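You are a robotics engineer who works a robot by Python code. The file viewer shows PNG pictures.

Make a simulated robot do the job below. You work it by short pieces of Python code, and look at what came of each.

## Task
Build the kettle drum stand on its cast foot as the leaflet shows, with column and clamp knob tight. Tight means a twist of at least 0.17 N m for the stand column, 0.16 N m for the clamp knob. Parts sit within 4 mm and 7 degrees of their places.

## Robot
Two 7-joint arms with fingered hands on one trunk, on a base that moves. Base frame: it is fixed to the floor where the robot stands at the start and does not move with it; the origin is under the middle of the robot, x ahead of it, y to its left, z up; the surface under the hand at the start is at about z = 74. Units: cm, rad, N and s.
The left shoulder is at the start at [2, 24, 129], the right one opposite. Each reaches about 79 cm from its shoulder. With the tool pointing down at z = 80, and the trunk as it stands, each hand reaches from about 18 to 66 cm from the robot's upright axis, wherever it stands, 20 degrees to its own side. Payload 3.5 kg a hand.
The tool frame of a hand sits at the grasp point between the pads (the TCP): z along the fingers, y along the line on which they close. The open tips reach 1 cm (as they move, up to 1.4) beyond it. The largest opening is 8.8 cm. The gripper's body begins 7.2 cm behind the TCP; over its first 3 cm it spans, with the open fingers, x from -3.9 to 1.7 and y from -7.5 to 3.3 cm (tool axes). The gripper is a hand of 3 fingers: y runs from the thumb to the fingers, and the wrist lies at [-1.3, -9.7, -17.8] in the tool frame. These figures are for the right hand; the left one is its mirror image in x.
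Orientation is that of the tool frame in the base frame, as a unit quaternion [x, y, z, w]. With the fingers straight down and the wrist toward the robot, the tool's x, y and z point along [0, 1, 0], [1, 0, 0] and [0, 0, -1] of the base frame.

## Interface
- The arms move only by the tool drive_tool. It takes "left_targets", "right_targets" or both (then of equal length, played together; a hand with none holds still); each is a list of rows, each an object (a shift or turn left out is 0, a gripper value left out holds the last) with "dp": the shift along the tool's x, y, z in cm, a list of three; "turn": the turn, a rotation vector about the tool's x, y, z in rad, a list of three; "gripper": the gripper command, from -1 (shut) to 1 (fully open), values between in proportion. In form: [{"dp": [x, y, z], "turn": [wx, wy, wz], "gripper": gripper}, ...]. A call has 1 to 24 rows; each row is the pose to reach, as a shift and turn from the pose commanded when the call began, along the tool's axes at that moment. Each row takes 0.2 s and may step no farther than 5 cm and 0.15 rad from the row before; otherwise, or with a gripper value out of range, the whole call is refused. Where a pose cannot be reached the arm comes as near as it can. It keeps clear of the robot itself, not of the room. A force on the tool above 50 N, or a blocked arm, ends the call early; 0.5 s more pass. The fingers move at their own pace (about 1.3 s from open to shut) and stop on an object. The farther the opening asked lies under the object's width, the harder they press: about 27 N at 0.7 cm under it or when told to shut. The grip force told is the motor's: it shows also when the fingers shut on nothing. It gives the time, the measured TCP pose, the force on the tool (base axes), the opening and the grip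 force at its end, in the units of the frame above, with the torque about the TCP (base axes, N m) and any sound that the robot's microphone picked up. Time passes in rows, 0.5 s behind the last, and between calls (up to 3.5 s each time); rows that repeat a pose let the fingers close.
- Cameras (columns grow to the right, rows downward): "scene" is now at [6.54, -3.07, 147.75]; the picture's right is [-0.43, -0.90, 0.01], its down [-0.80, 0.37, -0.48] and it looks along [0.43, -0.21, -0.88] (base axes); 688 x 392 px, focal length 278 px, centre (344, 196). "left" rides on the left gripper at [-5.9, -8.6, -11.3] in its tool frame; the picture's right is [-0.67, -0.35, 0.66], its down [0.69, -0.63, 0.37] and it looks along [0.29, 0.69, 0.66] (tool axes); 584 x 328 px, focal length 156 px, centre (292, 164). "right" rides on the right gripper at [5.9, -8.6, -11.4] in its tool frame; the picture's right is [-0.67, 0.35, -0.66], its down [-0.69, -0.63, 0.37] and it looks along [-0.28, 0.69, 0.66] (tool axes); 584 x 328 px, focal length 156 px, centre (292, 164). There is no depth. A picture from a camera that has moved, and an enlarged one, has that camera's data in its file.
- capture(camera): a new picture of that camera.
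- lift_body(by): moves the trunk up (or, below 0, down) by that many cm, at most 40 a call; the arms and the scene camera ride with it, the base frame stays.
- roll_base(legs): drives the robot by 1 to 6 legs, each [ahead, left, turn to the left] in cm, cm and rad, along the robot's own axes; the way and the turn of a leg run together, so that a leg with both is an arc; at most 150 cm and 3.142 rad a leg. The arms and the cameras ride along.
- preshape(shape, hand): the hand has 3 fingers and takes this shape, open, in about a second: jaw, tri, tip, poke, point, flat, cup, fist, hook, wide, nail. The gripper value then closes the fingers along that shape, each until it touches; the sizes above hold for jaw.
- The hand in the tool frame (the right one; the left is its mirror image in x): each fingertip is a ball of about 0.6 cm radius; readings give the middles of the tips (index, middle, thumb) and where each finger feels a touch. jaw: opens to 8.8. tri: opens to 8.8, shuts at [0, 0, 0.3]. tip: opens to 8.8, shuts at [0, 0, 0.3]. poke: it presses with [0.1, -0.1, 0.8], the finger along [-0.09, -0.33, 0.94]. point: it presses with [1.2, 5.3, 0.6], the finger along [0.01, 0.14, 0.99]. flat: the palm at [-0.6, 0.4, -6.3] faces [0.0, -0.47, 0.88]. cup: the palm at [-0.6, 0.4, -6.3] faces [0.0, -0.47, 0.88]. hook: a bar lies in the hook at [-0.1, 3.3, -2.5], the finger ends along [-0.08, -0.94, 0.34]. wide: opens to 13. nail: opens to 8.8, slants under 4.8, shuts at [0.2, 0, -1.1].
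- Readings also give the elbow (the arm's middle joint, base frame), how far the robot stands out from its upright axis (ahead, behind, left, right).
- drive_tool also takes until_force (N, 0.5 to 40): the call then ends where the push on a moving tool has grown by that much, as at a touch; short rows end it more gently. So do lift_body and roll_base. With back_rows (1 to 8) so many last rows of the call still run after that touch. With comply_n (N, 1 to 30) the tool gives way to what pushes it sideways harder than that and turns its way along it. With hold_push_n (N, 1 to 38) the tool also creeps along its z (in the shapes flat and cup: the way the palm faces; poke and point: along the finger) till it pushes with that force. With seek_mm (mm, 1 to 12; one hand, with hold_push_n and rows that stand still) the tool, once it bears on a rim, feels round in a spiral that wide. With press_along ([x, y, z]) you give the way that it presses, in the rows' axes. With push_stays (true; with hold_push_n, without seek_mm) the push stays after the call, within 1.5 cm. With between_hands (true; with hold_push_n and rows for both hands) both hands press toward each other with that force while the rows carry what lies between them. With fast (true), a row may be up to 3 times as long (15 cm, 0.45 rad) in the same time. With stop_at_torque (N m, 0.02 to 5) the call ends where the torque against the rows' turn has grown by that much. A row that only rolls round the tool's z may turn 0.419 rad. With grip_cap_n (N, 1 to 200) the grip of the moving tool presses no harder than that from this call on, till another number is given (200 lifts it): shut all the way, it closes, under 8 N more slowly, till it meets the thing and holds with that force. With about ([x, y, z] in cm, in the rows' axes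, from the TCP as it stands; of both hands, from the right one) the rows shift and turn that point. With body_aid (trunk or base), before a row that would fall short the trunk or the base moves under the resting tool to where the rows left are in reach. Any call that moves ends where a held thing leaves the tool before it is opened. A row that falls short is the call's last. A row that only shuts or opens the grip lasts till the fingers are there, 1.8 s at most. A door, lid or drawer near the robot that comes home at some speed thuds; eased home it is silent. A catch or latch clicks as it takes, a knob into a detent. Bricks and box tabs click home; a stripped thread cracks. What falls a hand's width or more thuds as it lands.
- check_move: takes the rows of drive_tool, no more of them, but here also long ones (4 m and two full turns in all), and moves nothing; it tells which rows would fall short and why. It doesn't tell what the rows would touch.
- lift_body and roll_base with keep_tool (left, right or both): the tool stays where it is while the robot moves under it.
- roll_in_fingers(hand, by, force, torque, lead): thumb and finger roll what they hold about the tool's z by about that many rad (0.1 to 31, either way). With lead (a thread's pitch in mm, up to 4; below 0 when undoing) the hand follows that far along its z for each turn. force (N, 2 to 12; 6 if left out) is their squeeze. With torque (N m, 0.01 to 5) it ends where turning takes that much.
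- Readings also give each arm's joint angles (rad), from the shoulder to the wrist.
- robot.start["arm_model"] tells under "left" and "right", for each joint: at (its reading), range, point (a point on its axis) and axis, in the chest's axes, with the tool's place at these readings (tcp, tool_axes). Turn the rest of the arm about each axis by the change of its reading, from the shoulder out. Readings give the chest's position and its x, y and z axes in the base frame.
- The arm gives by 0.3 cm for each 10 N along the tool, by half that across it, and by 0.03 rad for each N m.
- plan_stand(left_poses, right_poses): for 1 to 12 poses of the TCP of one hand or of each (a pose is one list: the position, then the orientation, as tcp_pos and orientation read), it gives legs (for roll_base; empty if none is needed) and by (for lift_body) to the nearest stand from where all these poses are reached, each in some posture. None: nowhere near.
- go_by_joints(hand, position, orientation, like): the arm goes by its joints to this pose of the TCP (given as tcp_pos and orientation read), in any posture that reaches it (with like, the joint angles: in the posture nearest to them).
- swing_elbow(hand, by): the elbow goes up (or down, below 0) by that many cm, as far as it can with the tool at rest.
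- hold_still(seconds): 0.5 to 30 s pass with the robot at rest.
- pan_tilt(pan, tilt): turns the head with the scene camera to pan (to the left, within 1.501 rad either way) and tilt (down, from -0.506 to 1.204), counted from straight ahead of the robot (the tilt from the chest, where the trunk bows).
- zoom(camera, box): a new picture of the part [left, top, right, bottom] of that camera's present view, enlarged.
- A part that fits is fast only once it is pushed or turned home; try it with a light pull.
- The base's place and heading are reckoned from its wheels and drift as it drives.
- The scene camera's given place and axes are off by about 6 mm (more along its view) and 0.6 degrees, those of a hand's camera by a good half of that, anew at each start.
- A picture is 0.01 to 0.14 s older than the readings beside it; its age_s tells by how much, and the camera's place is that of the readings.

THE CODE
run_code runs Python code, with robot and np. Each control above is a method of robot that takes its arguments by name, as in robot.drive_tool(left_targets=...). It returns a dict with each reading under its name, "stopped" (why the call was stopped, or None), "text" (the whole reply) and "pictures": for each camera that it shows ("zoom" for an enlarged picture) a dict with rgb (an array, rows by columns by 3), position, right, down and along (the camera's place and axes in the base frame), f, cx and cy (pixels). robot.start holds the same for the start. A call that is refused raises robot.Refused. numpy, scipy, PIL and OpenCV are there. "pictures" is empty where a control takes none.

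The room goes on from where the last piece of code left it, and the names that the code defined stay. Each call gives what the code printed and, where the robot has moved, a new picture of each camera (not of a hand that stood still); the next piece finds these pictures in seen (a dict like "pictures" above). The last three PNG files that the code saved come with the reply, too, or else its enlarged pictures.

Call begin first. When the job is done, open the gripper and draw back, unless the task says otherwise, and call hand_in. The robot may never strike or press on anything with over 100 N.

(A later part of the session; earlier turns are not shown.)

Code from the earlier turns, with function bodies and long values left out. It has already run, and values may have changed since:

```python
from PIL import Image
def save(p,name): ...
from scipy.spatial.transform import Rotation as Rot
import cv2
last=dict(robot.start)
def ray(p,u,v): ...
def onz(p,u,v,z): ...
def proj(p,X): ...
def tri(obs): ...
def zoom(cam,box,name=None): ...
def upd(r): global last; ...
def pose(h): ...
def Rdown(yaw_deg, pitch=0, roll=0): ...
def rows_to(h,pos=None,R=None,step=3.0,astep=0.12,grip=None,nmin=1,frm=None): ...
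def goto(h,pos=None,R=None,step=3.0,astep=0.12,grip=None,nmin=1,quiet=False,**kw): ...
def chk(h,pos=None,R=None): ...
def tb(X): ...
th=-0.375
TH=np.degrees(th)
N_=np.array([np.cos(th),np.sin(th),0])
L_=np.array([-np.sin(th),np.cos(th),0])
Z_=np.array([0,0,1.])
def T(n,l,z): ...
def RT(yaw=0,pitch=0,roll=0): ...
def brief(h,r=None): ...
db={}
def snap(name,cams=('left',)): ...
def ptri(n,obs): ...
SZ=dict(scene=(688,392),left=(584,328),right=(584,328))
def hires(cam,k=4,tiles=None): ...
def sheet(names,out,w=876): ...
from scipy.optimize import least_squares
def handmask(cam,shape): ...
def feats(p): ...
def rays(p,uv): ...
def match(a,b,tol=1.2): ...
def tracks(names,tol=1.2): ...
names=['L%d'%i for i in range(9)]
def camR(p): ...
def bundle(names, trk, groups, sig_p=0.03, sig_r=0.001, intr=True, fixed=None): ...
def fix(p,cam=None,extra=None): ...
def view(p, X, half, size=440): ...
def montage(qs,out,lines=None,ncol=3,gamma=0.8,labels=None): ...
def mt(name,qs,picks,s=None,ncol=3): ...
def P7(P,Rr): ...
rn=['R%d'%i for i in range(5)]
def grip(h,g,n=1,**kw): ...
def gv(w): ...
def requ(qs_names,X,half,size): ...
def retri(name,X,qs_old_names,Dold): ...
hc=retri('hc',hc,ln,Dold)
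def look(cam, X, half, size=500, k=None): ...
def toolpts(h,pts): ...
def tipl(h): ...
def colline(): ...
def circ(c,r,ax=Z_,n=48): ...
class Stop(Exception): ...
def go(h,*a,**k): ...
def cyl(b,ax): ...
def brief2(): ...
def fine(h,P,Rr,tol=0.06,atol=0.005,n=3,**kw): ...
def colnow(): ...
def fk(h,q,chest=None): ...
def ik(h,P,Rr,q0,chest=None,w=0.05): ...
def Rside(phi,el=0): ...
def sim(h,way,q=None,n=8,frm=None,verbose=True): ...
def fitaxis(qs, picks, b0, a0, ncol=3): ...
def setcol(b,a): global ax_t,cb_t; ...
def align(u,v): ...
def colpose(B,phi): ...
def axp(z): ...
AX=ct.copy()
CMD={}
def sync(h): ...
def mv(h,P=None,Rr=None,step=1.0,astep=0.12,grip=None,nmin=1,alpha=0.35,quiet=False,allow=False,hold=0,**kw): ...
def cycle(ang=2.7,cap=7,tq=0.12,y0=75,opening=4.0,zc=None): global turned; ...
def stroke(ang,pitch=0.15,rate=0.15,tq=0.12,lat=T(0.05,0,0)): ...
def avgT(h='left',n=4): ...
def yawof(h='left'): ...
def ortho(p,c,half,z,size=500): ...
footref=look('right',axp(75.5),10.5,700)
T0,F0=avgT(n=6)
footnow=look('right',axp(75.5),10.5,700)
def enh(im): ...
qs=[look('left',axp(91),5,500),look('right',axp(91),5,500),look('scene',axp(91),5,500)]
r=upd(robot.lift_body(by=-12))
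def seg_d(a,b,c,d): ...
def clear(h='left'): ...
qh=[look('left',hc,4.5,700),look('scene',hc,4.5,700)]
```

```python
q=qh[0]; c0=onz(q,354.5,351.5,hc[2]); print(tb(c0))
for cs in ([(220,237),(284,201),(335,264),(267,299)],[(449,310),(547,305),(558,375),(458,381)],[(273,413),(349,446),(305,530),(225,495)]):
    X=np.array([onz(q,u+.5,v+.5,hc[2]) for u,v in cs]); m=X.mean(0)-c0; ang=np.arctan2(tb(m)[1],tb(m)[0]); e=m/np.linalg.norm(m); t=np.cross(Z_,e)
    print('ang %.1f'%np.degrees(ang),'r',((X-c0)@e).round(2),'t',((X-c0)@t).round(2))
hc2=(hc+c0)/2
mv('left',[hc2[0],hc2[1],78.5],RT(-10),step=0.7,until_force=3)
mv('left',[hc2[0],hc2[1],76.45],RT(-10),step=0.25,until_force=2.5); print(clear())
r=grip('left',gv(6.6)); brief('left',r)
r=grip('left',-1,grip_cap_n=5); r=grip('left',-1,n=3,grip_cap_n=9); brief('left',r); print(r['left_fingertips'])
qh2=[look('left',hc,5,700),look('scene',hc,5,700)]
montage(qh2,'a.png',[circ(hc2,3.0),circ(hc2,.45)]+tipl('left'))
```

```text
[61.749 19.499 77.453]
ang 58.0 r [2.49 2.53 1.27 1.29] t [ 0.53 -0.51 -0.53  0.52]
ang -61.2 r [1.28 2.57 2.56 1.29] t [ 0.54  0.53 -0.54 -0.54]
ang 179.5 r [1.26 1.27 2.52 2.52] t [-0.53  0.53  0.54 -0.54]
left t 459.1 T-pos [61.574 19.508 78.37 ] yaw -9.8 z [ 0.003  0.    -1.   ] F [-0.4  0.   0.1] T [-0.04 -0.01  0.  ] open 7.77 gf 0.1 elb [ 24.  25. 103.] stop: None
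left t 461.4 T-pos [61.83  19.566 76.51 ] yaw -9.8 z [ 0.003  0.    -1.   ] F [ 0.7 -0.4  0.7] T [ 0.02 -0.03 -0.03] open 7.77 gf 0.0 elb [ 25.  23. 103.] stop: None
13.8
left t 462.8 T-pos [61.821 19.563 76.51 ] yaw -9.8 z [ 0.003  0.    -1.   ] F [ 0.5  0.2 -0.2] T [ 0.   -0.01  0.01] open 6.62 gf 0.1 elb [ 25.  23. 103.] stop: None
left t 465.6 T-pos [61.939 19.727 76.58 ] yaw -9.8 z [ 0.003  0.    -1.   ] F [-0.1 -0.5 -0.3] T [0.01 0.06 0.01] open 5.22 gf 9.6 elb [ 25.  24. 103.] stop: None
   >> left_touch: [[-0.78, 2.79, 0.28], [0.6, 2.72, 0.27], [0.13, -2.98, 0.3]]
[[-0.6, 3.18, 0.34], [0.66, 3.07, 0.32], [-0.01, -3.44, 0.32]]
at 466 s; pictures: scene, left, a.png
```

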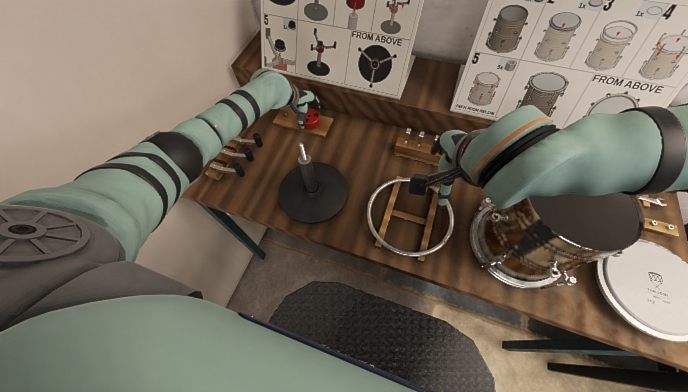

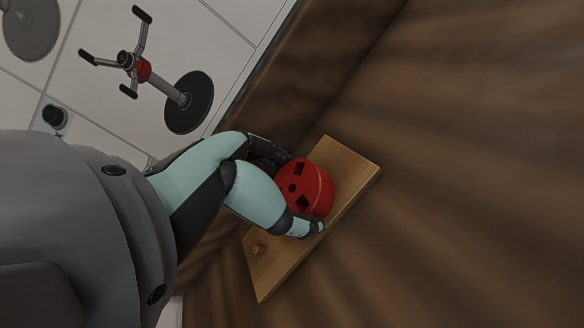

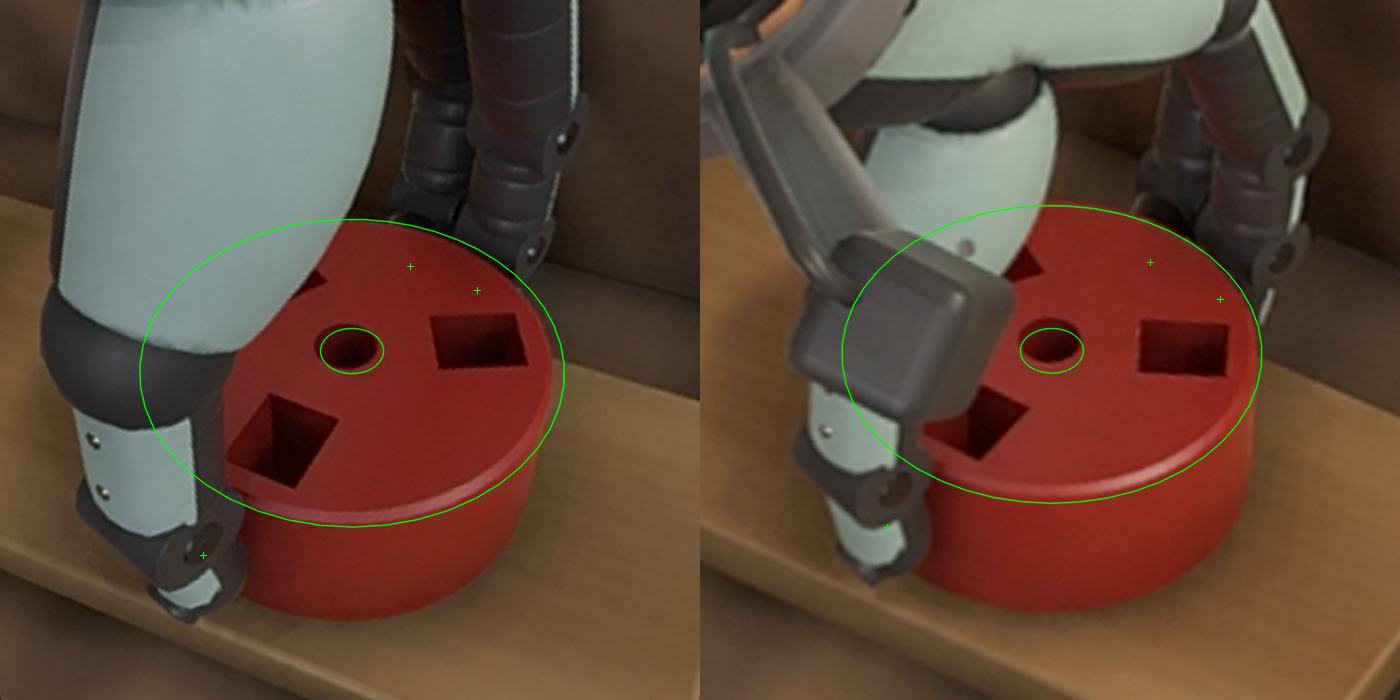

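```python
Pg,Rg=pose('left'); sync('left')
hcg=onz(qh2[0],347,347,hc[2]); hub_t=Rg.inv().apply(hcg-Pg); hubR_t=Rg.inv()*Rot.from_euler('z',th); print(hub_t)
def hubnow():
    p,r=pose('left'); return p+r.apply(hub_t), r*hubR_t
def hublines(c,Rh,psi=179.0,H=2.5):
    z=Rh.apply([0,0,1]); ll=[circ(c,2.88,z),circ(c,.45,z),circ(c-H*z,2.92,z)]
    for k in range(3):
        Rk=Rh*Rot.from_euler('z',psi+120*k,degrees=True)
        ll.append(c+Rk.apply([[1.27,-.535,0],[2.53,-.535,0],[2.53,.535,0],[1.27,.535,0],[1.27,-.535,0]]))
    return ll
mv('left',Pg+Z_*2.0,Rg,step=0.25)
r=upd(robot.hold_still(seconds=2)); brief('left',r); print(r['left_mean force'])
c,Rh=hubnow(); qs=[look('left',c,5,700),look('scene',c,5,700)]
montage(qs,'a.png',hublines(c,Rh))
```

```text
[-0.128 -0.133 -0.873]
left t 467.7 T-pos [61.795 19.628 78.38 ] yaw -9.8 z [ 0.003  0.    -1.   ] F [-0.8  0.  -0.7] T [-0.01  0.02  0.02] open 5.22 gf 9.8 elb [ 24.  25. 103.] stop: None
   >> left_touch: [[-0.68, 2.79, 0.36], [0.65, 2.7, 0.26], [0.07, -2.94, 0.28]]
left t 469.7 T-pos [61.804 19.632 78.37 ] yaw -9.8 z [ 0.003  0.    -1.   ] F [ 0.4  0.4 -0.3] T [-0.01  0.02 -0.01] open 5.22 gf 9.0 elb [ 24.  25. 103.] stop: None
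   >> left_touch: [[-0.64, 2.77, 0.34], [0.58, 2.72, 0.3], [0.09, -3.06, 0.29]]
[0.14, -0.11, -0.79]
at 470 s; pictures: scene, left, a.png
```

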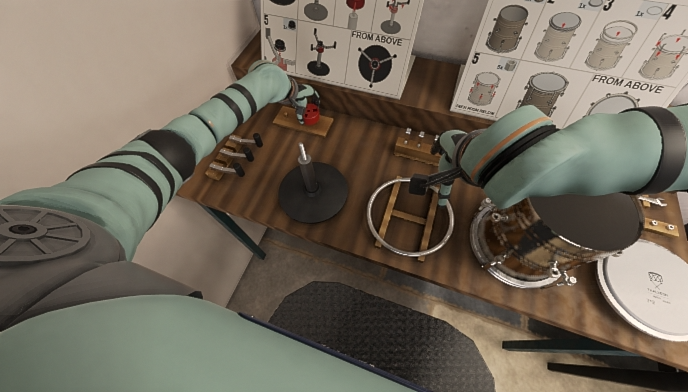

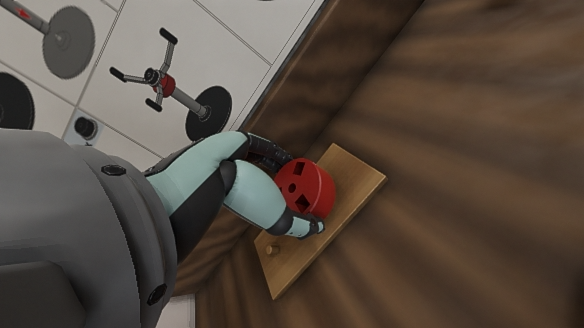

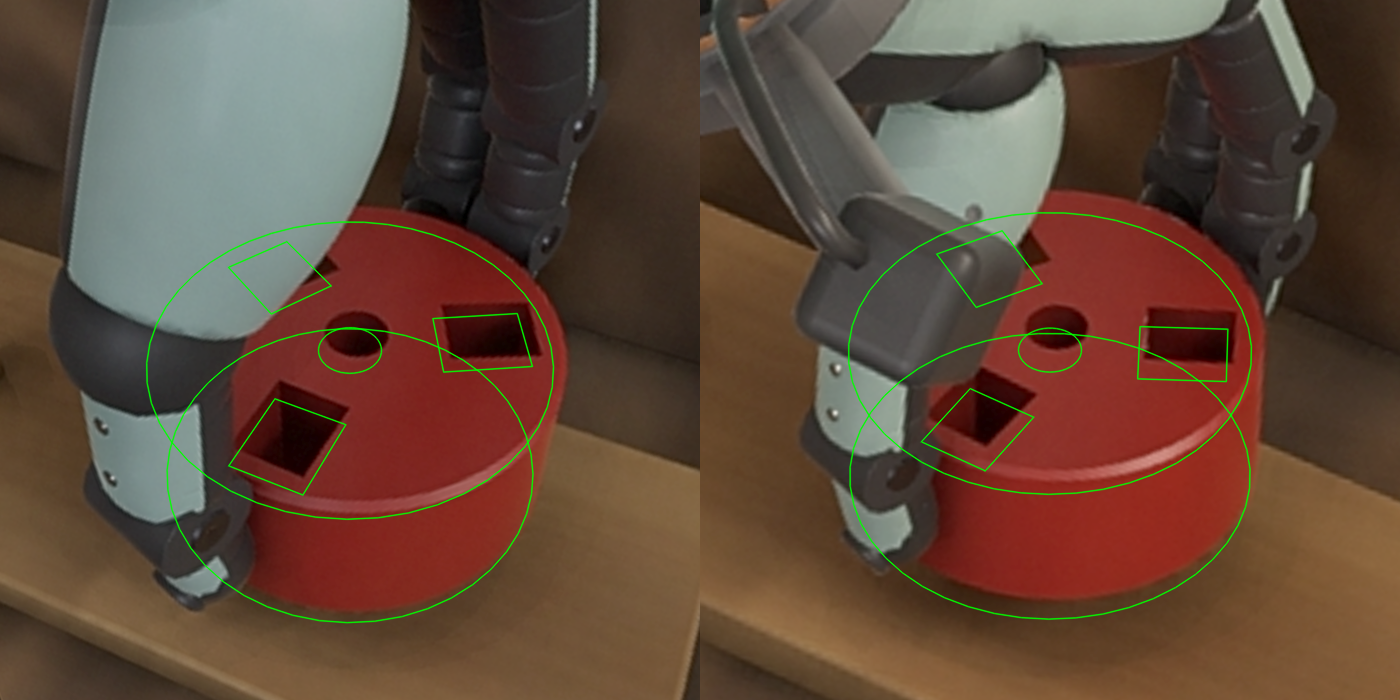

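```python
MNT={}
for h,ns in (('left',names),('right',rn)):
    ts=[];rs=[]
    for n in ns:
        p=db[n]; P,Rr=p['hand']; ts.append(Rr.inv().apply(np.array(p['position'])-P)); rs.append(Rr.inv()*Rot.from_matrix(camR(p)))
    print(h,np.median(ts,0),np.std(ts,0)); 
    Rm_=Rot.from_quat([r.as_quat() for r in rs]).mean(); MNT[h]=(np.median(ts,0),Rm_); print(np.degrees([(Rm_.inv()*r).magnitude() for r in rs]).round(2))
_look=look
def look(cam,X,half,size=500):
    p=robot.capture(camera=cam)['pictures'][cam]; p['cam']=cam; pf=fix(p)
    X=np.array(X,float); a=X-pf['position']; a/=np.linalg.norm(a); r=np.cross(a,Z_); r/=np.linalg.norm(r); d=np.cross(a,r)
    uv=proj(pf,[X+half*(i*r+j*d) for i in(-1,1) for j in(-1,1)])
    W,H=SZ[cam]; lo=np.clip(uv.min(0),0,[W,H]); hi=np.clip(uv.max(0),0,[W,H])
    c=(lo+hi)/2; w=max(hi[0]-lo[0],(hi[1]-lo[1])*W/H,W/6.); w=min(w,W); h=w*H/W
    x0=np.clip(c[0]-w/2,0,W-w); y0=np.clip(c[1]-h/2,0,H-h)
    z=zoom(cam,[x0,y0,x0+w,y0+h]); z['cam']=cam
    q=view(fix(z),X,half,size)
    if cam!='scene':
        Rh=Rot.from_matrix(camR(z))*MNT[cam][1].inv(); q['hand']=(np.array(z['position'])-Rh.apply(MNT[cam][0]),Rh)
    return q
q=look('left',c,5,700); print(tb(q['hand'][0]),tb(pose('left')[0]))
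def pnp(qs,picks,c0,R0_,ncol=3,prior=(0.5,0.1)):
    S_=qs[0]['rgb'].shape[0]; obs=[]
    for u,v,m in picks:
        i=int(v//S_)*ncol+int(u//S_); obs.append((*ray(qs[i],u%S_+.5,v%S_+.5),np.array(m,float)))
    def f(x):
        Rr=Rot.from_rotvec(x[3:])*R0_
        return np.concatenate([np.cross(c0+x[:3]+Rr.apply(m)-o,d)/0.015 for o,d,m in obs]+[x[:3]/prior[0],x[3:]/prior[1]])
    s=least_squares(f,np.zeros(6)); cov=np.linalg.inv(s.jac.T@s.jac); sd=np.sqrt(np.diag(cov))
    print('rms %.3f'%(np.sqrt(np.mean(s.fun[:-6]**2))*0.015),'shift',tb(s.x[:3]).round(2),'rot',np.degrees(tb(s.x[3:])).round(1),'sd',sd[:3].round(2),np.degrees(sd[3:]).round(1))
    return c0+s.x[:3],Rot.from_rotvec(s.x[3:])*R0_
def slot(k,r,t,psi=179.0): return Rot.from_euler('z',psi+120*k,degrees=True).apply([r,t,0])
pk=[(357,333,[0,0,0]),(281,380,slot(0,1.27,-.535)),(349,408,slot(0,1.27,.535)),(306,479,slot(0,2.53,.535)),(442,305,slot(1,1.27,.535)),(528,304,slot(1,2.53,.535)),(542,355,slot(1,2.53,-.535)),(451,357,slot(1,1.27,-.535)),(340,268,slot(2,1.27,-.535))]
qs[0]['hand']=q['hand']; print(qs[0]['position']-q['position'])
c1,Rh1=pnp(qs,pk,c,Rh,prior=(0.3,0.05))
montage(qs,'a.png',hublines(c1,Rh1))
```

```text
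left [ -5.885  -8.665 -11.331] [0.073 0.081 0.078]
[0.11 0.06 0.06 0.15 0.07 0.1  0.09 0.14 0.09]
right [  5.882  -8.587 -11.31 ] [0.048 0.095 0.081]
[0.14 0.1  0.13 0.21 0.13]
[61.858 19.521 78.446] [61.804 19.632 78.37 ]
[0. 0. 0.]
rms 0.010 shift [ 0.08 -0.08  0.29] rot [ 1.3  0.  -1.5] sd [0.05 0.01 0.05] [0.5 0.5 0.3]
at 470 s; pictures: a.png
```

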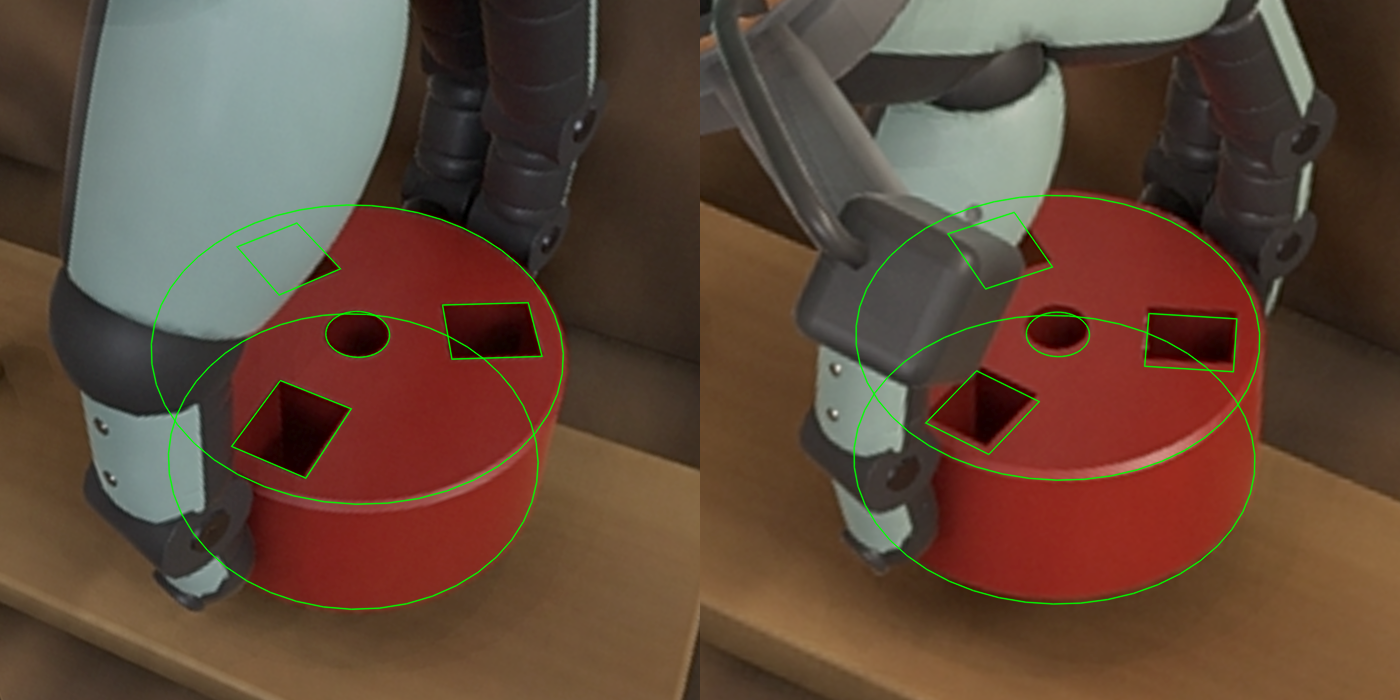

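```python
def cpose(h,r=None):
    z=(r or {}).get('pictures',{}).get(h) or robot.capture(camera=h)['pictures'][h]
    Rh=Rot.from_matrix(camR(z))*MNT[h][1].inv(); return np.array(z['position'])-Rh.apply(MNT[h][0]),Rh
def sync(h): CMD[h]=cpose(h)
ERR=[]
def mv(h,P=None,Rr=None,step=1.0,astep=0.12,grip=None,nmin=1,alpha=0.5,quiet=False,allow=False,hold=0,**kw):
    if h not in CMD: sync(h)
    P=CMD[h][0] if P is None else np.array(P,float); Rr=CMD[h][1] if Rr is None else Rr
    while True:
        rows=rows_to(h,P,Rr,step,astep,grip,nmin,frm=CMD[h]); more=len(rows)+hold>24
        rows=rows[:24] if more else rows+[rows[-1]]*hold
        r=upd(robot.drive_tool(**{h+'_targets':rows},**kw))
        p0,r0=CMD[h]; pc=p0+r0.apply(rows[-1]['dp']); rc=r0*Rot.from_rotvec(rows[-1]['turn'])
        pm,rm=cpose(h,r)
        bad=r['stopped'] or 'out of reach' in r['text'] or 'hold_push_n' in kw or 'comply_n' in kw
        if bad: CMD[h]=(pm,rm)
        else: CMD[h]=(pc+alpha*(pm-pc), rc*Rot.from_rotvec(alpha*(rc.inv()*rm).as_rotvec())); ERR.append(tb(pm-pc))
        if bad or not more: break
    if not quiet or r['stopped']:
        print(h,'t',r['t'],'P',tb(pm).round(2),'err',tb(pm-P).round(2),np.degrees(tb((rm*Rr.inv()).as_rotvec())).round(1),'F',tb(r[h+'_contact_force']).round(1),'open',r[h+'_opening'],'gf',r[h+'_gripper_force'],'elb',tb(r[h+'_elbow']).round(0),'stop:',(r['stopped'] or '')[:70])
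    if ((r['stopped'] or 'out of reach' in r['text']) and not allow) or 'leant' in r['text'] or 'left the tool' in r['text']: print(r['text']); raise Stop(r['stopped'])
    for ln in r['text'].split('\n'):
        if any(w in ln for w in ('sound','heard','click','thud')): print('  >>',ln)
    return r
Ph,Rh_=q['hand']; hub_t=Rh_.inv().apply(c1-Ph); hubR_t=Rh_.inv()*Rh1; print(hub_t)
def hubnow(hp=None):
    p,r=hp or cpose('left'); return p+r.apply(hub_t), r*hubR_t
def hubpose(C,yaw):
    Rr=Rot.from_euler('z',th+np.radians(yaw))*hubR_t.inv(); return np.array(C)-Rr.apply(hub_t),Rr
sync('left')
mv('left',T(60,19.5,88),step=0.8)
mv('left',T(57,19,99),step=1.2)
mv('left',*hubpose(axp(99),0),step=1.2)
mv('left',*hubpose(axp(97.3),0),step=0.5)
c,Rh=hubnow(); qs=[look('left',c-Z_*2,6,600),look('scene',c-Z_*2,6,600),look('right',c-Z_*2,6,600)]
montage(qs,'a.png',hublines(c,Rh)+[np.array([axp(89),axp(98)]),circ(axp(88.95),1.4)])
```

```text
[-0.096 -0.114 -1.086]
left t 472.8 P [59.99 19.51 88.17] err [-0.01  0.01  0.17] [-0.1  0.1  0. ] F [-0.2  0.1 -0.7] open 5.22 gf 9.1 elb [ 22.  29. 106.] stop: 
left t 475.1 P [57.02 19.26 98.93] err [ 0.02  0.26 -0.07] [-0. -0.  0.] F [ 0.2 -0.2 -0.8] open 5.2 gf 8.9 elb [ 21.  33. 111.] stop: 
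left t 479.4 P [40.31  9.71 97.83] err [-0.   -0.05 -0.08] [-0.   0.2 -0.3] F [-0.4  0.   0.3] open 5.27 gf 8.7 elb [ 15.  36. 112.] stop: 
left t 480.6 P [40.41  9.69 96.28] err [ 0.1  -0.07  0.06] [-0.1  0.1 -0.3] F [-0.1 -0.2 -1.3] open 5.2 gf 8.7 elb [ 15.  36. 111.] stop:
at 481 s; pictures: scene, left, a.png
```

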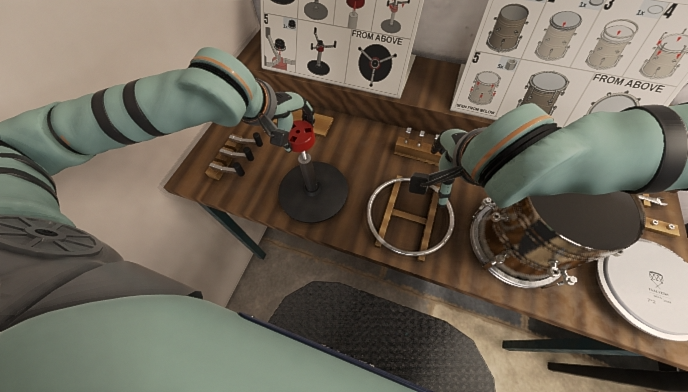

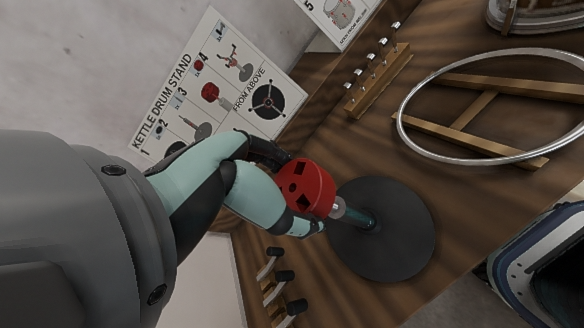

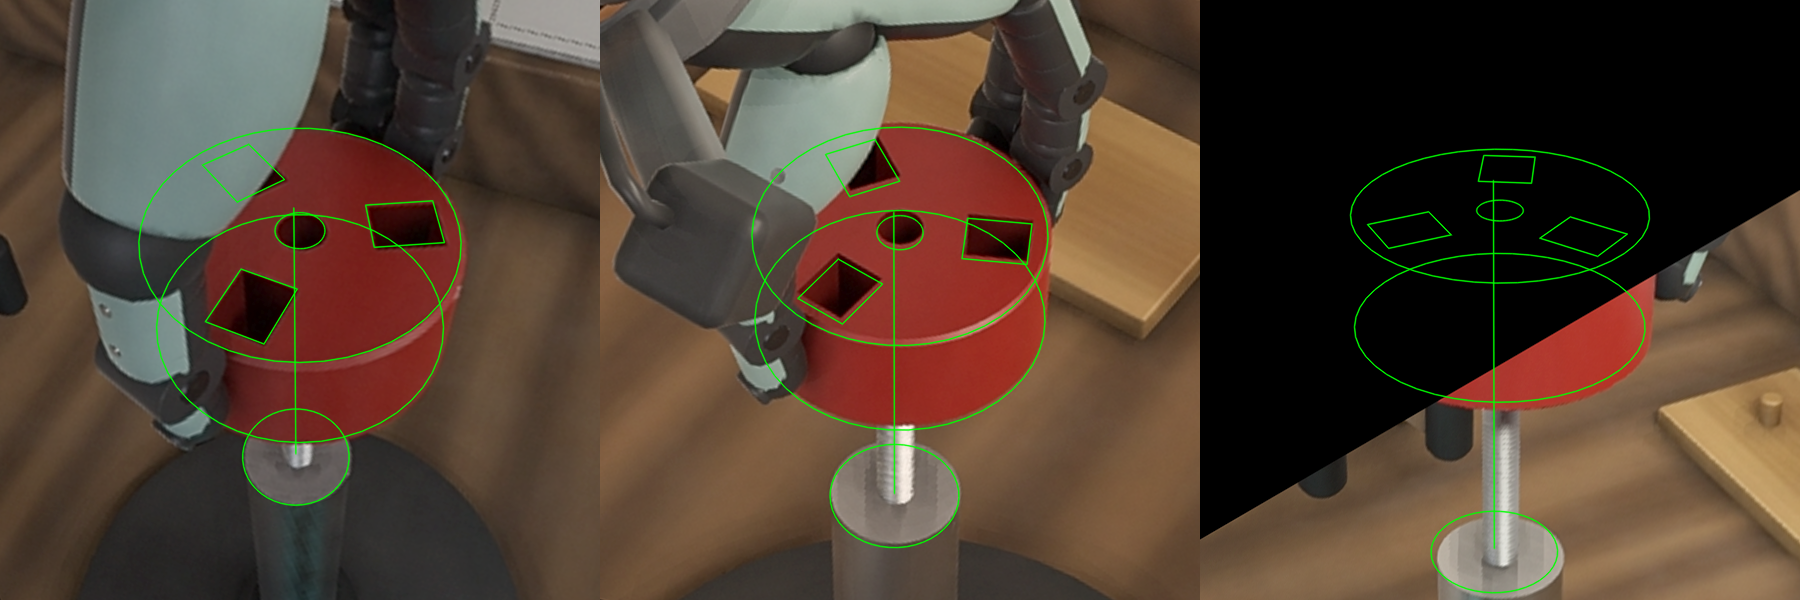

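```python
def rel(h,dP,dR=None,**k):
    k.setdefault('alpha',0.0); p,r=CMD[h]
    return mv(h,p+np.array(dP,float),(dR*r if dR is not None else r),**k)
rel('left',T(-0.09,0.03,-0.4),step=0.2)
r=rel('left',T(0,0,-1.6),step=0.1,until_force=2.0,allow=True)
r=upd(robot.hold_still(seconds=0.6)); print(tb(r['left_mean force']))
c,Rh=hubnow(); print(tb(c)); qs=[look('left',c-Z_*2,6,600),look('scene',c-Z_*2,6,600),look('right',c-Z_*2,6,600)]
montage(qs,'a.png',hublines(c,Rh))
```

```text
left t 481.4 P [40.2   9.78 95.85] err [-0.07  0.02  0.01] [ 0.   0.1 -0. ] F [-1.1  0.6 -0.9] open 5.2 gf 8.7 elb [ 14.  36. 111.] stop: 
left t 483.1 P [40.3   9.84 95.37] err [0.03 0.09 1.12] [ 0.1  0.  -0.1] F [ 1.9 -0.5 -0.8] open 5.1 gf 9.4 elb [ 14.  36. 110.] stop: stopped in row 6 (left hand): the force on the tool changed by as much
[ 1.993  0.344 -0.87 ]
[40.168  9.768 96.457]
at 484 s; pictures: scene, left, a.png
```

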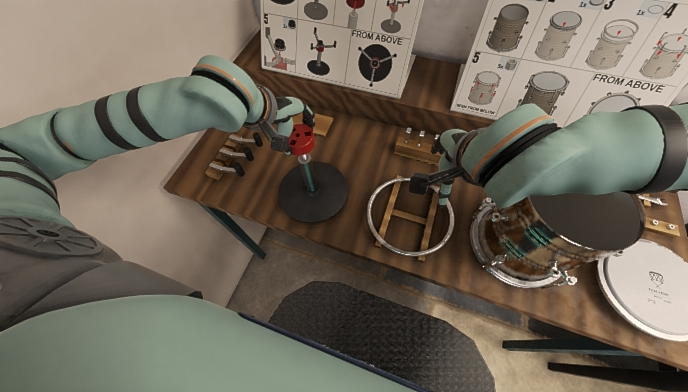

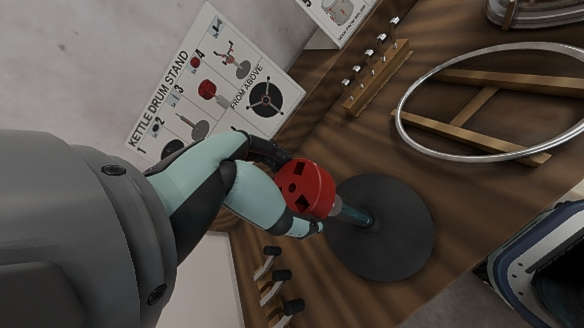

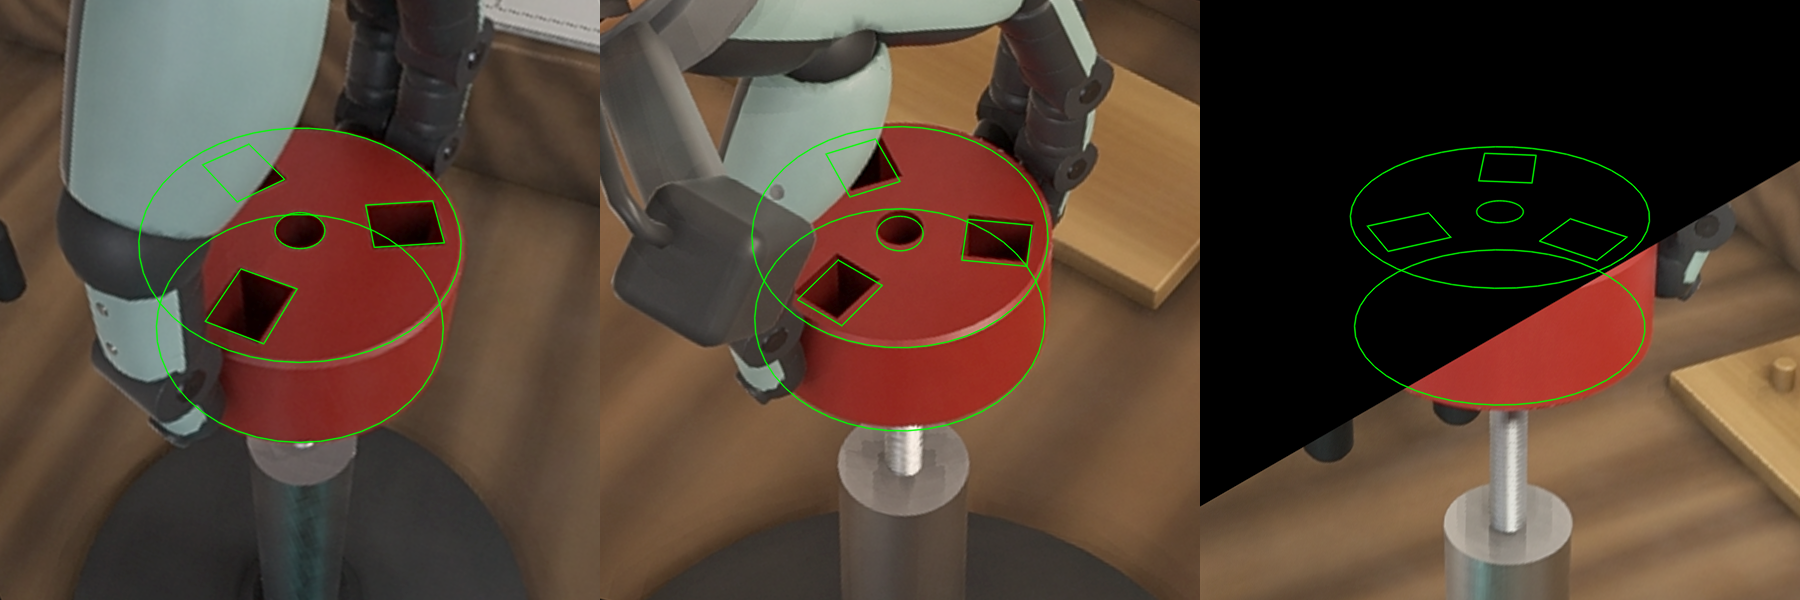

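```python
def insert(h,depth,stepz=0.5,fz=2.5,w=0.0,gain=0.025,uf=4.0,Fl=None,rowstep=0.12,maxit=20):
    z0=cpose(h)[0][2]; Fl=np.zeros(3) if Fl is None else Fl
    for it in range(maxit):
        zc=CMD[h][0][2]; dz=min(stepz,zc-(z0-depth))
        if dz<0.02: break
        lat=np.clip(gain*Fl,-0.1,0.1); lat[2]=0
        r=rel(h,lat-Z_*dz,step=rowstep,until_force=uf,allow=True,quiet=True)
        r=upd(robot.hold_still(seconds=0.6)); Fl=np.array(r[h+'_mean force']); p=cpose(h)[0]
        print('  sunk %.2f'%(z0-p[2]),'P',tb(p).round(2),'F',tb(Fl).round(1),'T',tb(r[h+'_torque']).round(2),'open',r[h+'_opening'])
        if Fl[2]+w>fz: return True
    return False
insert('left',5.3,stepz=0.6,w=0.8,Fl=np.array(r['left_mean force']))
c,Rh=hubnow(); print(tb(c)); qs=[look('left',c-Z_*2,6,600),look('scene',c-Z_*2,6,600),look('right',c-Z_*2,6,600)]
montage(qs,'a.png',hublines(c,Rh))
```

```text
sunk 0.37 P [40.34  9.68 95.  ] F [-0.1  0.2 -0.9] T [ 0.02 -0.   -0.01] open 5.1
  sunk 1.03 P [40.32  9.99 94.34] F [ 0.3 -0.2 -1.1] T [0.02 0.03 0.01] open 5.1
  sunk 1.60 P [40.32  9.88 93.77] F [ 0.3 -0.4 -1. ] T [ 0.01 -0.04  0.02] open 5.1
  sunk 2.22 P [40.31  9.9  93.15] F [-0.1 -0.  -1.3] T [-0.01 -0.    0.03] open 5.1
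  sunk 2.78 P [40.28  9.78 92.59] F [-0.1  0.3 -0.9] T [ 0.01 -0.02  0.05] open 5.1
  sunk 3.43 P [40.33  9.87 91.94] F [-0.2 -0.2 -0.9] T [-0.01 -0.03 -0.02] open 5.1
  sunk 4.06 P [40.33  9.83 91.31] F [ 1.3  0.1 -0.6] T [ 0.02 -0.05 -0.01] open 5.27
  sunk 4.66 P [40.33  9.78 90.71] F [ 0.5 -0.2 -1. ] T [0.   0.02 0.  ] open 5.24
left t 501.9 P [40.44  9.85 90.57] err [0.04 0.01 0.51] [-0.1 -0.  -0. ] F [-0.6 -0.2  0.7] open 5.24 gf 8.5 elb [ 13.  35. 107.] stop: stopped in row 5 (left hand): the force on the tool changed by as much
  sunk 4.80 P [40.45  9.85 90.57] F [ 0.3 -0.6  0.4] T [-0.02  0.06 -0.01] open 5.24
left t 503.7 P [40.45  9.83 90.56] err [ 0.   -0.    0.49] [-0. -0.  0.] F [ 0.6 -1.   1.4] open 5.23 gf 9.0 elb [ 13.  35. 107.] stop: stopped in row 4 (left hand): the force on the tool changed by as much
  sunk 4.81 P [40.45  9.83 90.55] F [0.2 0.2 0.9] T [ 0.01 -0.02 -0.03] open 5.22
left t 505.6 P [40.36  9.76 90.39] err [-0.1  -0.07  0.32] [0.  0.1 0. ] F [-0.3  0.1  0.8] open 5.13 gf 9.5 elb [ 13.  35. 107.] stop: stopped in row 4 (left hand): the force on the tool changed by as much
  sunk 4.99 P [40.36  9.75 90.38] F [0.2 0.2 0.8] T [0.01 0.02 0.01] open 5.11
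left t 507.6 P [40.33  9.79 90.37] err [-0.04  0.02  0.3 ] [-0. -0. -0.] F [ 0.4 -0.6  1.6] open 5.17 gf 9.0 elb [ 13.  35. 107.] stop: stopped in row 3 (left hand): the force on the tool changed by as much
  sunk 4.98 P [40.33  9.77 90.39] F [-0.2 -1.1  1.5] T [-0.    0.01  0.  ] open 5.27
left t 509.4 P [40.42  9.78 90.36] err [0.09 0.02 0.29] [-0.1 -0.   0. ] F [ 0.4 -0.7  1.6] open 5.26 gf 9.0 elb [ 13.  35. 107.] stop: stopped in row 3 (left hand): the force on the tool changed by as much
  sunk 5.01 P [40.41  9.78 90.35] F [-0.7 -0.5  0.3] T [-0.02  0.03 -0.01] open 5.26
left t 511.3 P [40.46  9.74 90.33] err [ 0.06 -0.02  0.26] [ 0.  0. -0.] F [-0.   0.9  0.7] open 5.09 gf 9.3 elb [ 13.  35. 107.] stop: stopped in row 3 (left hand): the force on the tool changed by as much
  sunk 5.05 P [40.46  9.74 90.32] F [-0.3  0.6  0.9] T [0.01 0.   0.  ] open 5.09
  sunk 5.04 P [40.34  9.93 90.33] F [1.6 0.3 4. ] T [-0.    0.01 -0.02] open 5.08
[40.213  9.869 91.416]
at 513 s; pictures: scene, left, a.png
```

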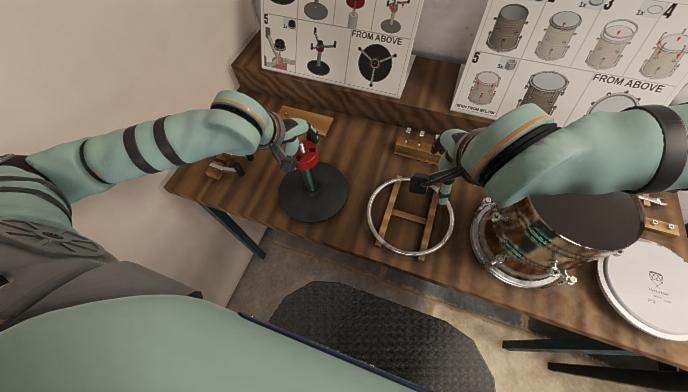

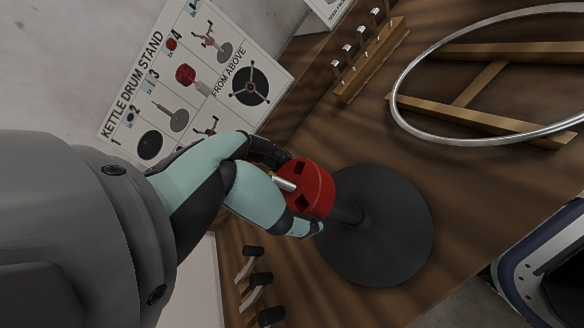

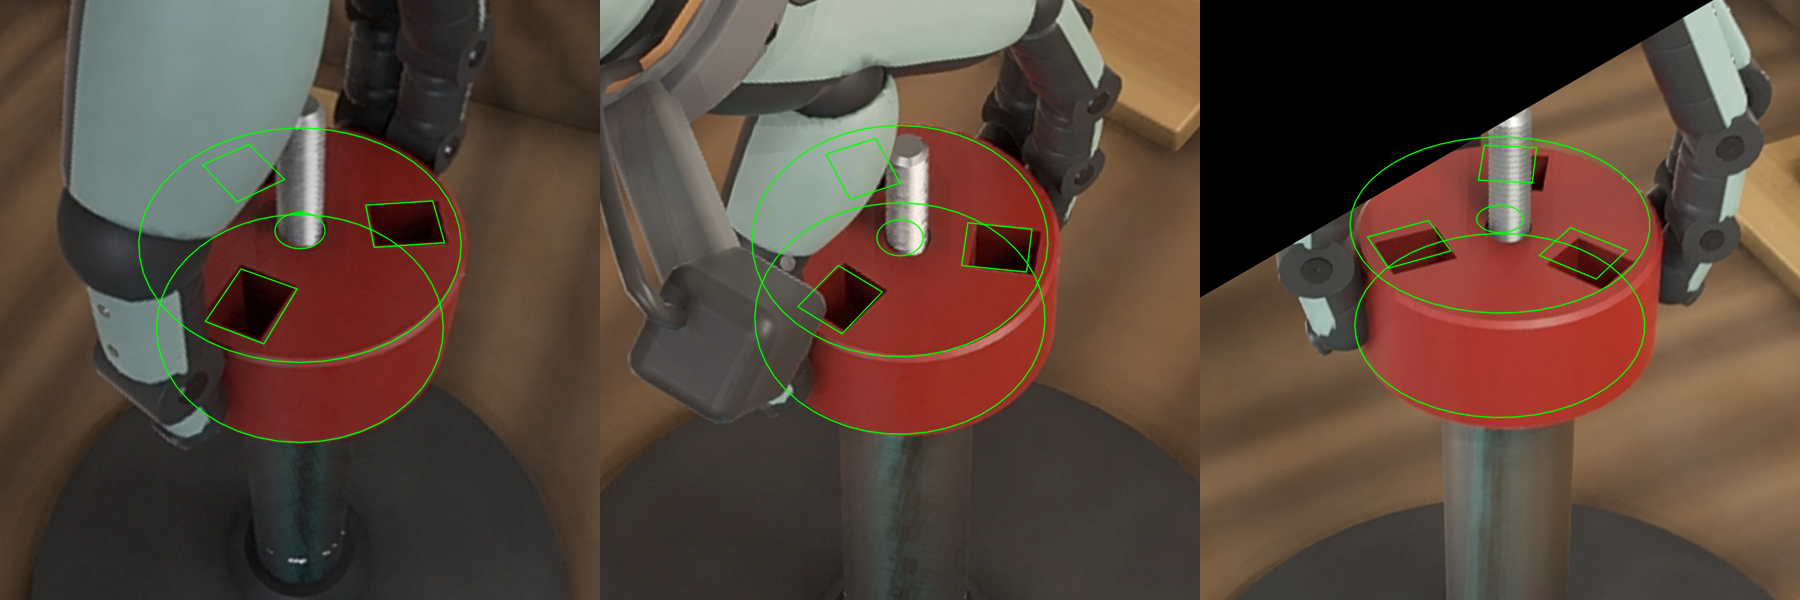

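```python
r=grip('left',gv(7.2)); sync('left')
rel('left',T(0,0,8),step=0.8,until_force=4)
r=upd(robot.lift_body(by=6)); brief('left',r); brief2(); sync('left')
for psi in (59,):
    e=np.cos(np.radians(psi))*N_+np.sin(np.radians(psi))*L_
    P=axp(97)+4.5*e
    print('neg'); q=sim('left',[(axp(100),RT(-100)),(P,RT(-211)),(P-Z_*4.5,RT(-211))],n=4)
    print('pos'); q=sim('left',[(axp(100),RT(70)),(P,RT(149)),(P-Z_*4.5,RT(149))],n=4)
```

```text
left t 518.7 P [40.4   9.71 98.22] err [-0.01 -0.17 -0.18] [ 0.1 -0.   0.1] F [ 0.6 -0.6  0. ] open 7.04 gf 0.1 elb [ 15.  37. 112.] stop: 
left t 520.0 T-pos [ 40.353   9.833 103.88 ] yaw -8.4 z [ 0.004 -0.018 -1.   ] F [ 0.  -0.6  0.6] T [0.02 0.03 0.  ] open 7.04 gf 0.0 elb [ 14.  36. 122.] stop: None
   chest [ -1.6 -14.8 126.1] relb [ 33. -49. 128.] jl [0.616, 1.349, -0.667, 2.356, 1.257, -1.433, 1.452]
neg
0.00 [ 0.53  1.38 -0.61  2.25  1.41 -1.12  0.78] elb [ 13.  37. 122.] wr [ 33.  16. 121.] cam [ 30.   9. 114.]
0.00 [ 0.5   1.31 -0.54  2.1   1.77 -1.11  0.11] elb [ 14.  37. 120.] wr [ 36.  19. 120.] cam [ 30.  13. 113.]
0.00 [ 0.54  1.2  -0.53  1.93  2.09 -1.34 -0.36] elb [ 15.  35. 117.] wr [ 39.  20. 119.] cam [ 33.  17. 112.]
0.00 [ 0.65  1.11 -0.6   1.77  2.32 -1.64 -0.66] elb [ 18.  34. 116.] wr [ 43.  19. 118.] cam [ 36.  19. 111.]
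-- 91.64870469509259
0.00 [ 0.8   1.01 -0.73  1.57  2.56 -2.03 -0.93] elb [ 22.  31. 117.] wr [ 48.  18. 117.] cam [ 41.  21. 111.]
0.00 [ 0.95  0.94 -0.89  1.43  2.73 -2.38 -1.14] elb [ 26.  28. 118.] wr [ 51.  14. 116.] cam [ 47.  21. 110.]
0.00 [ 1.05  0.89 -1.05  1.39  2.82 -2.66 -1.34] elb [ 28.  26. 119.] wr [ 52.  11. 116.] cam [ 51.  18. 109.]
0.00 [ 1.1   0.87 -1.15  1.46  2.78 -2.83 -1.59] elb [ 28.  26. 119.] wr [ 50.   7. 115.] cam [ 53.  14. 108.]
-- 110.99999999999999
0.00 [ 1.07  0.85 -1.13  1.44  2.74 -2.83 -1.61] elb [ 28.  25. 118.] wr [ 50.   7. 114.] cam [ 53.  14. 107.]
0.00 [ 1.04  0.83 -1.11  1.42  2.7  -2.83 -1.62] elb [ 28.  25. 118.] wr [ 50.   7. 113.] cam [ 53.  14. 106.]
0.00 [ 1.01  0.81 -1.08  1.4   2.66 -2.83 -1.64] elb [ 28.  25. 117.] wr [ 50.   7. 111.] cam [ 53.  14. 105.]
0.00 [ 0.98  0.78 -1.06  1.38  2.62 -2.83 -1.65] elb [ 28.  24. 116.] wr [ 50.   7. 110.] cam [ 53.  14. 104.]
-- 0.0
pos
0.00 [ 0.7   1.23 -0.77  2.37  1.26 -1.82  1.98] elb [ 18.  35. 120.] wr [ 30.   9. 121.] cam [ 33.   2. 114.]
0.00 [ 0.8   1.12 -0.9   2.33  1.44 -2.23  2.54] elb [ 21.  33. 118.] wr [ 31.   6. 120.] cam [ 36.   0. 113.]
0.94 [ 1.66  1.12 -1.89  2.23  1.57 -1.78  2.97] elb [ 27.  28. 134.] wr [ 34.   4. 119.] cam [ 39.  -1. 112.]
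2.15 [ 2.16  0.65 -2.54  2.02  1.92 -1.14  2.97] elb [ 30.  13. 144.] wr [ 38.   2. 119.] cam [ 43.  -0. 111.]
-- 78.36201106373086
2.99 [ 2.1   0.63 -2.54  1.84  2.25 -1.23  2.97] elb [ 31.  12. 142.] wr [ 42.   2. 118.] cam [ 47.   2. 111.]
4.40 [ 2.01  0.65 -2.54  1.64  2.53 -1.33  2.97] elb [ 32.  14. 140.] wr [ 47.   5. 117.] cam [ 50.   5. 110.]
6.43 [ 1.92  0.7  -2.54  1.47  2.76 -1.41  2.97] elb [ 32.  16. 137.] wr [ 50.   9. 116.] cam [ 52.  10. 109.]
9.08 [ 1.85  0.81 -2.54  1.44  2.83 -1.32  2.97] elb [ 31.  20. 136.] wr [ 50.  15. 115.] cam [ 53.  14. 108.]
-- 79.00000000000003
8.90 [ 1.83  0.79 -2.54  1.42  2.83 -1.31  2.97] elb [ 32.  19. 135.] wr [ 50.  15. 114.] cam [ 53.  14. 107.]
8.73 [ 1.8   0.78 -2.54  1.4   2.83 -1.29  2.97] elb [ 32.  19. 135.] wr [ 50.  15. 113.] cam [ 53.  14. 106.]
8.56 [ 1.78  0.76 -2.54  1.38  2.83 -1.28  2.97] elb [ 32.  19. 134.] wr [ 50.  15. 112.] cam [ 53.  14. 105.]
8.39 [ 1.75  0.74 -2.54  1.36  2.83 -1.27  2.97] elb [ 32.  19. 133.] wr [ 50.  14. 110.] cam [ 53.  14. 104.]
-- 0.0
at 520 s; pictures: scene, right, left
```

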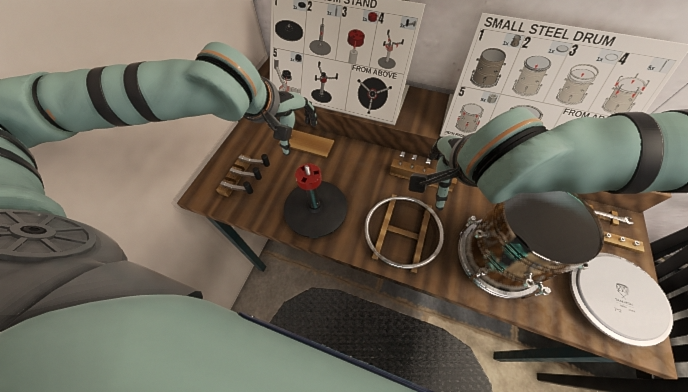

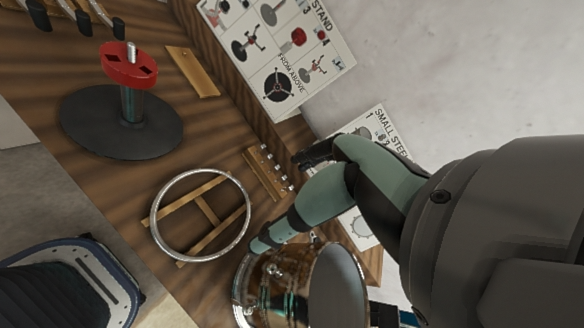

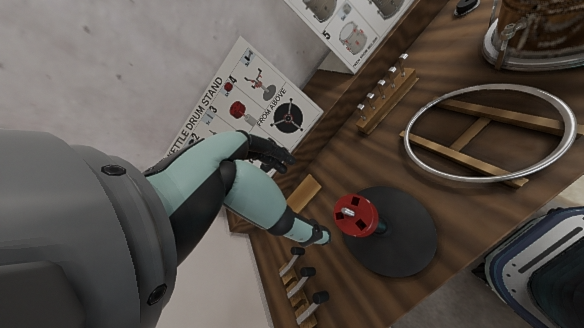

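```python
mv('left',T(39,26,102),RT(0),step=1.5)
upd(robot.preshape(shape='jaw',hand='left'))
mv('left',T(37.4,33,95),RT(0),step=1.2,grip=gv(3.0))
mv('left',T(37.4,33,86),RT(0),step=1.2,until_force=4); brief2()
Xa=T(37.4,33,79)
qa1=[look('left',Xa,7.5,850),look('scene',Xa,7.5,850)]
montage(qa1,'a.png')
```

```text
left t 522.6 P [ 38.97  25.93 102.19] err [-0.03 -0.07  0.19] [-0.4  0.2 -0.3] F [-0.9  0.2 -0.5] open 7.04 gf 0.1 elb [  6.  38. 133.] stop: 
left t 525.8 P [37.33 33.09 94.93] err [-0.07  0.09 -0.07] [0.1 0.1 0.1] F [ 1.  -0.1 -0.5] open 2.95 gf 0.1 elb [  5.  39. 130.] stop: 
left t 529.8 P [37.4  33.12 85.91] err [ 0.    0.12 -0.09] [0.1 0.1 0.1] F [ 0.7 -0.2  0.7] open 2.95 gf 0.0 elb [  5.  39. 121.] stop: 
   chest [ -1.6 -14.7 126.1] relb [ 32. -49. 128.] jl [0.052, 1.471, -0.681, 1.761, 0.848, -0.438, 0.913]
at 530 s; pictures: scene, left, a.png
```

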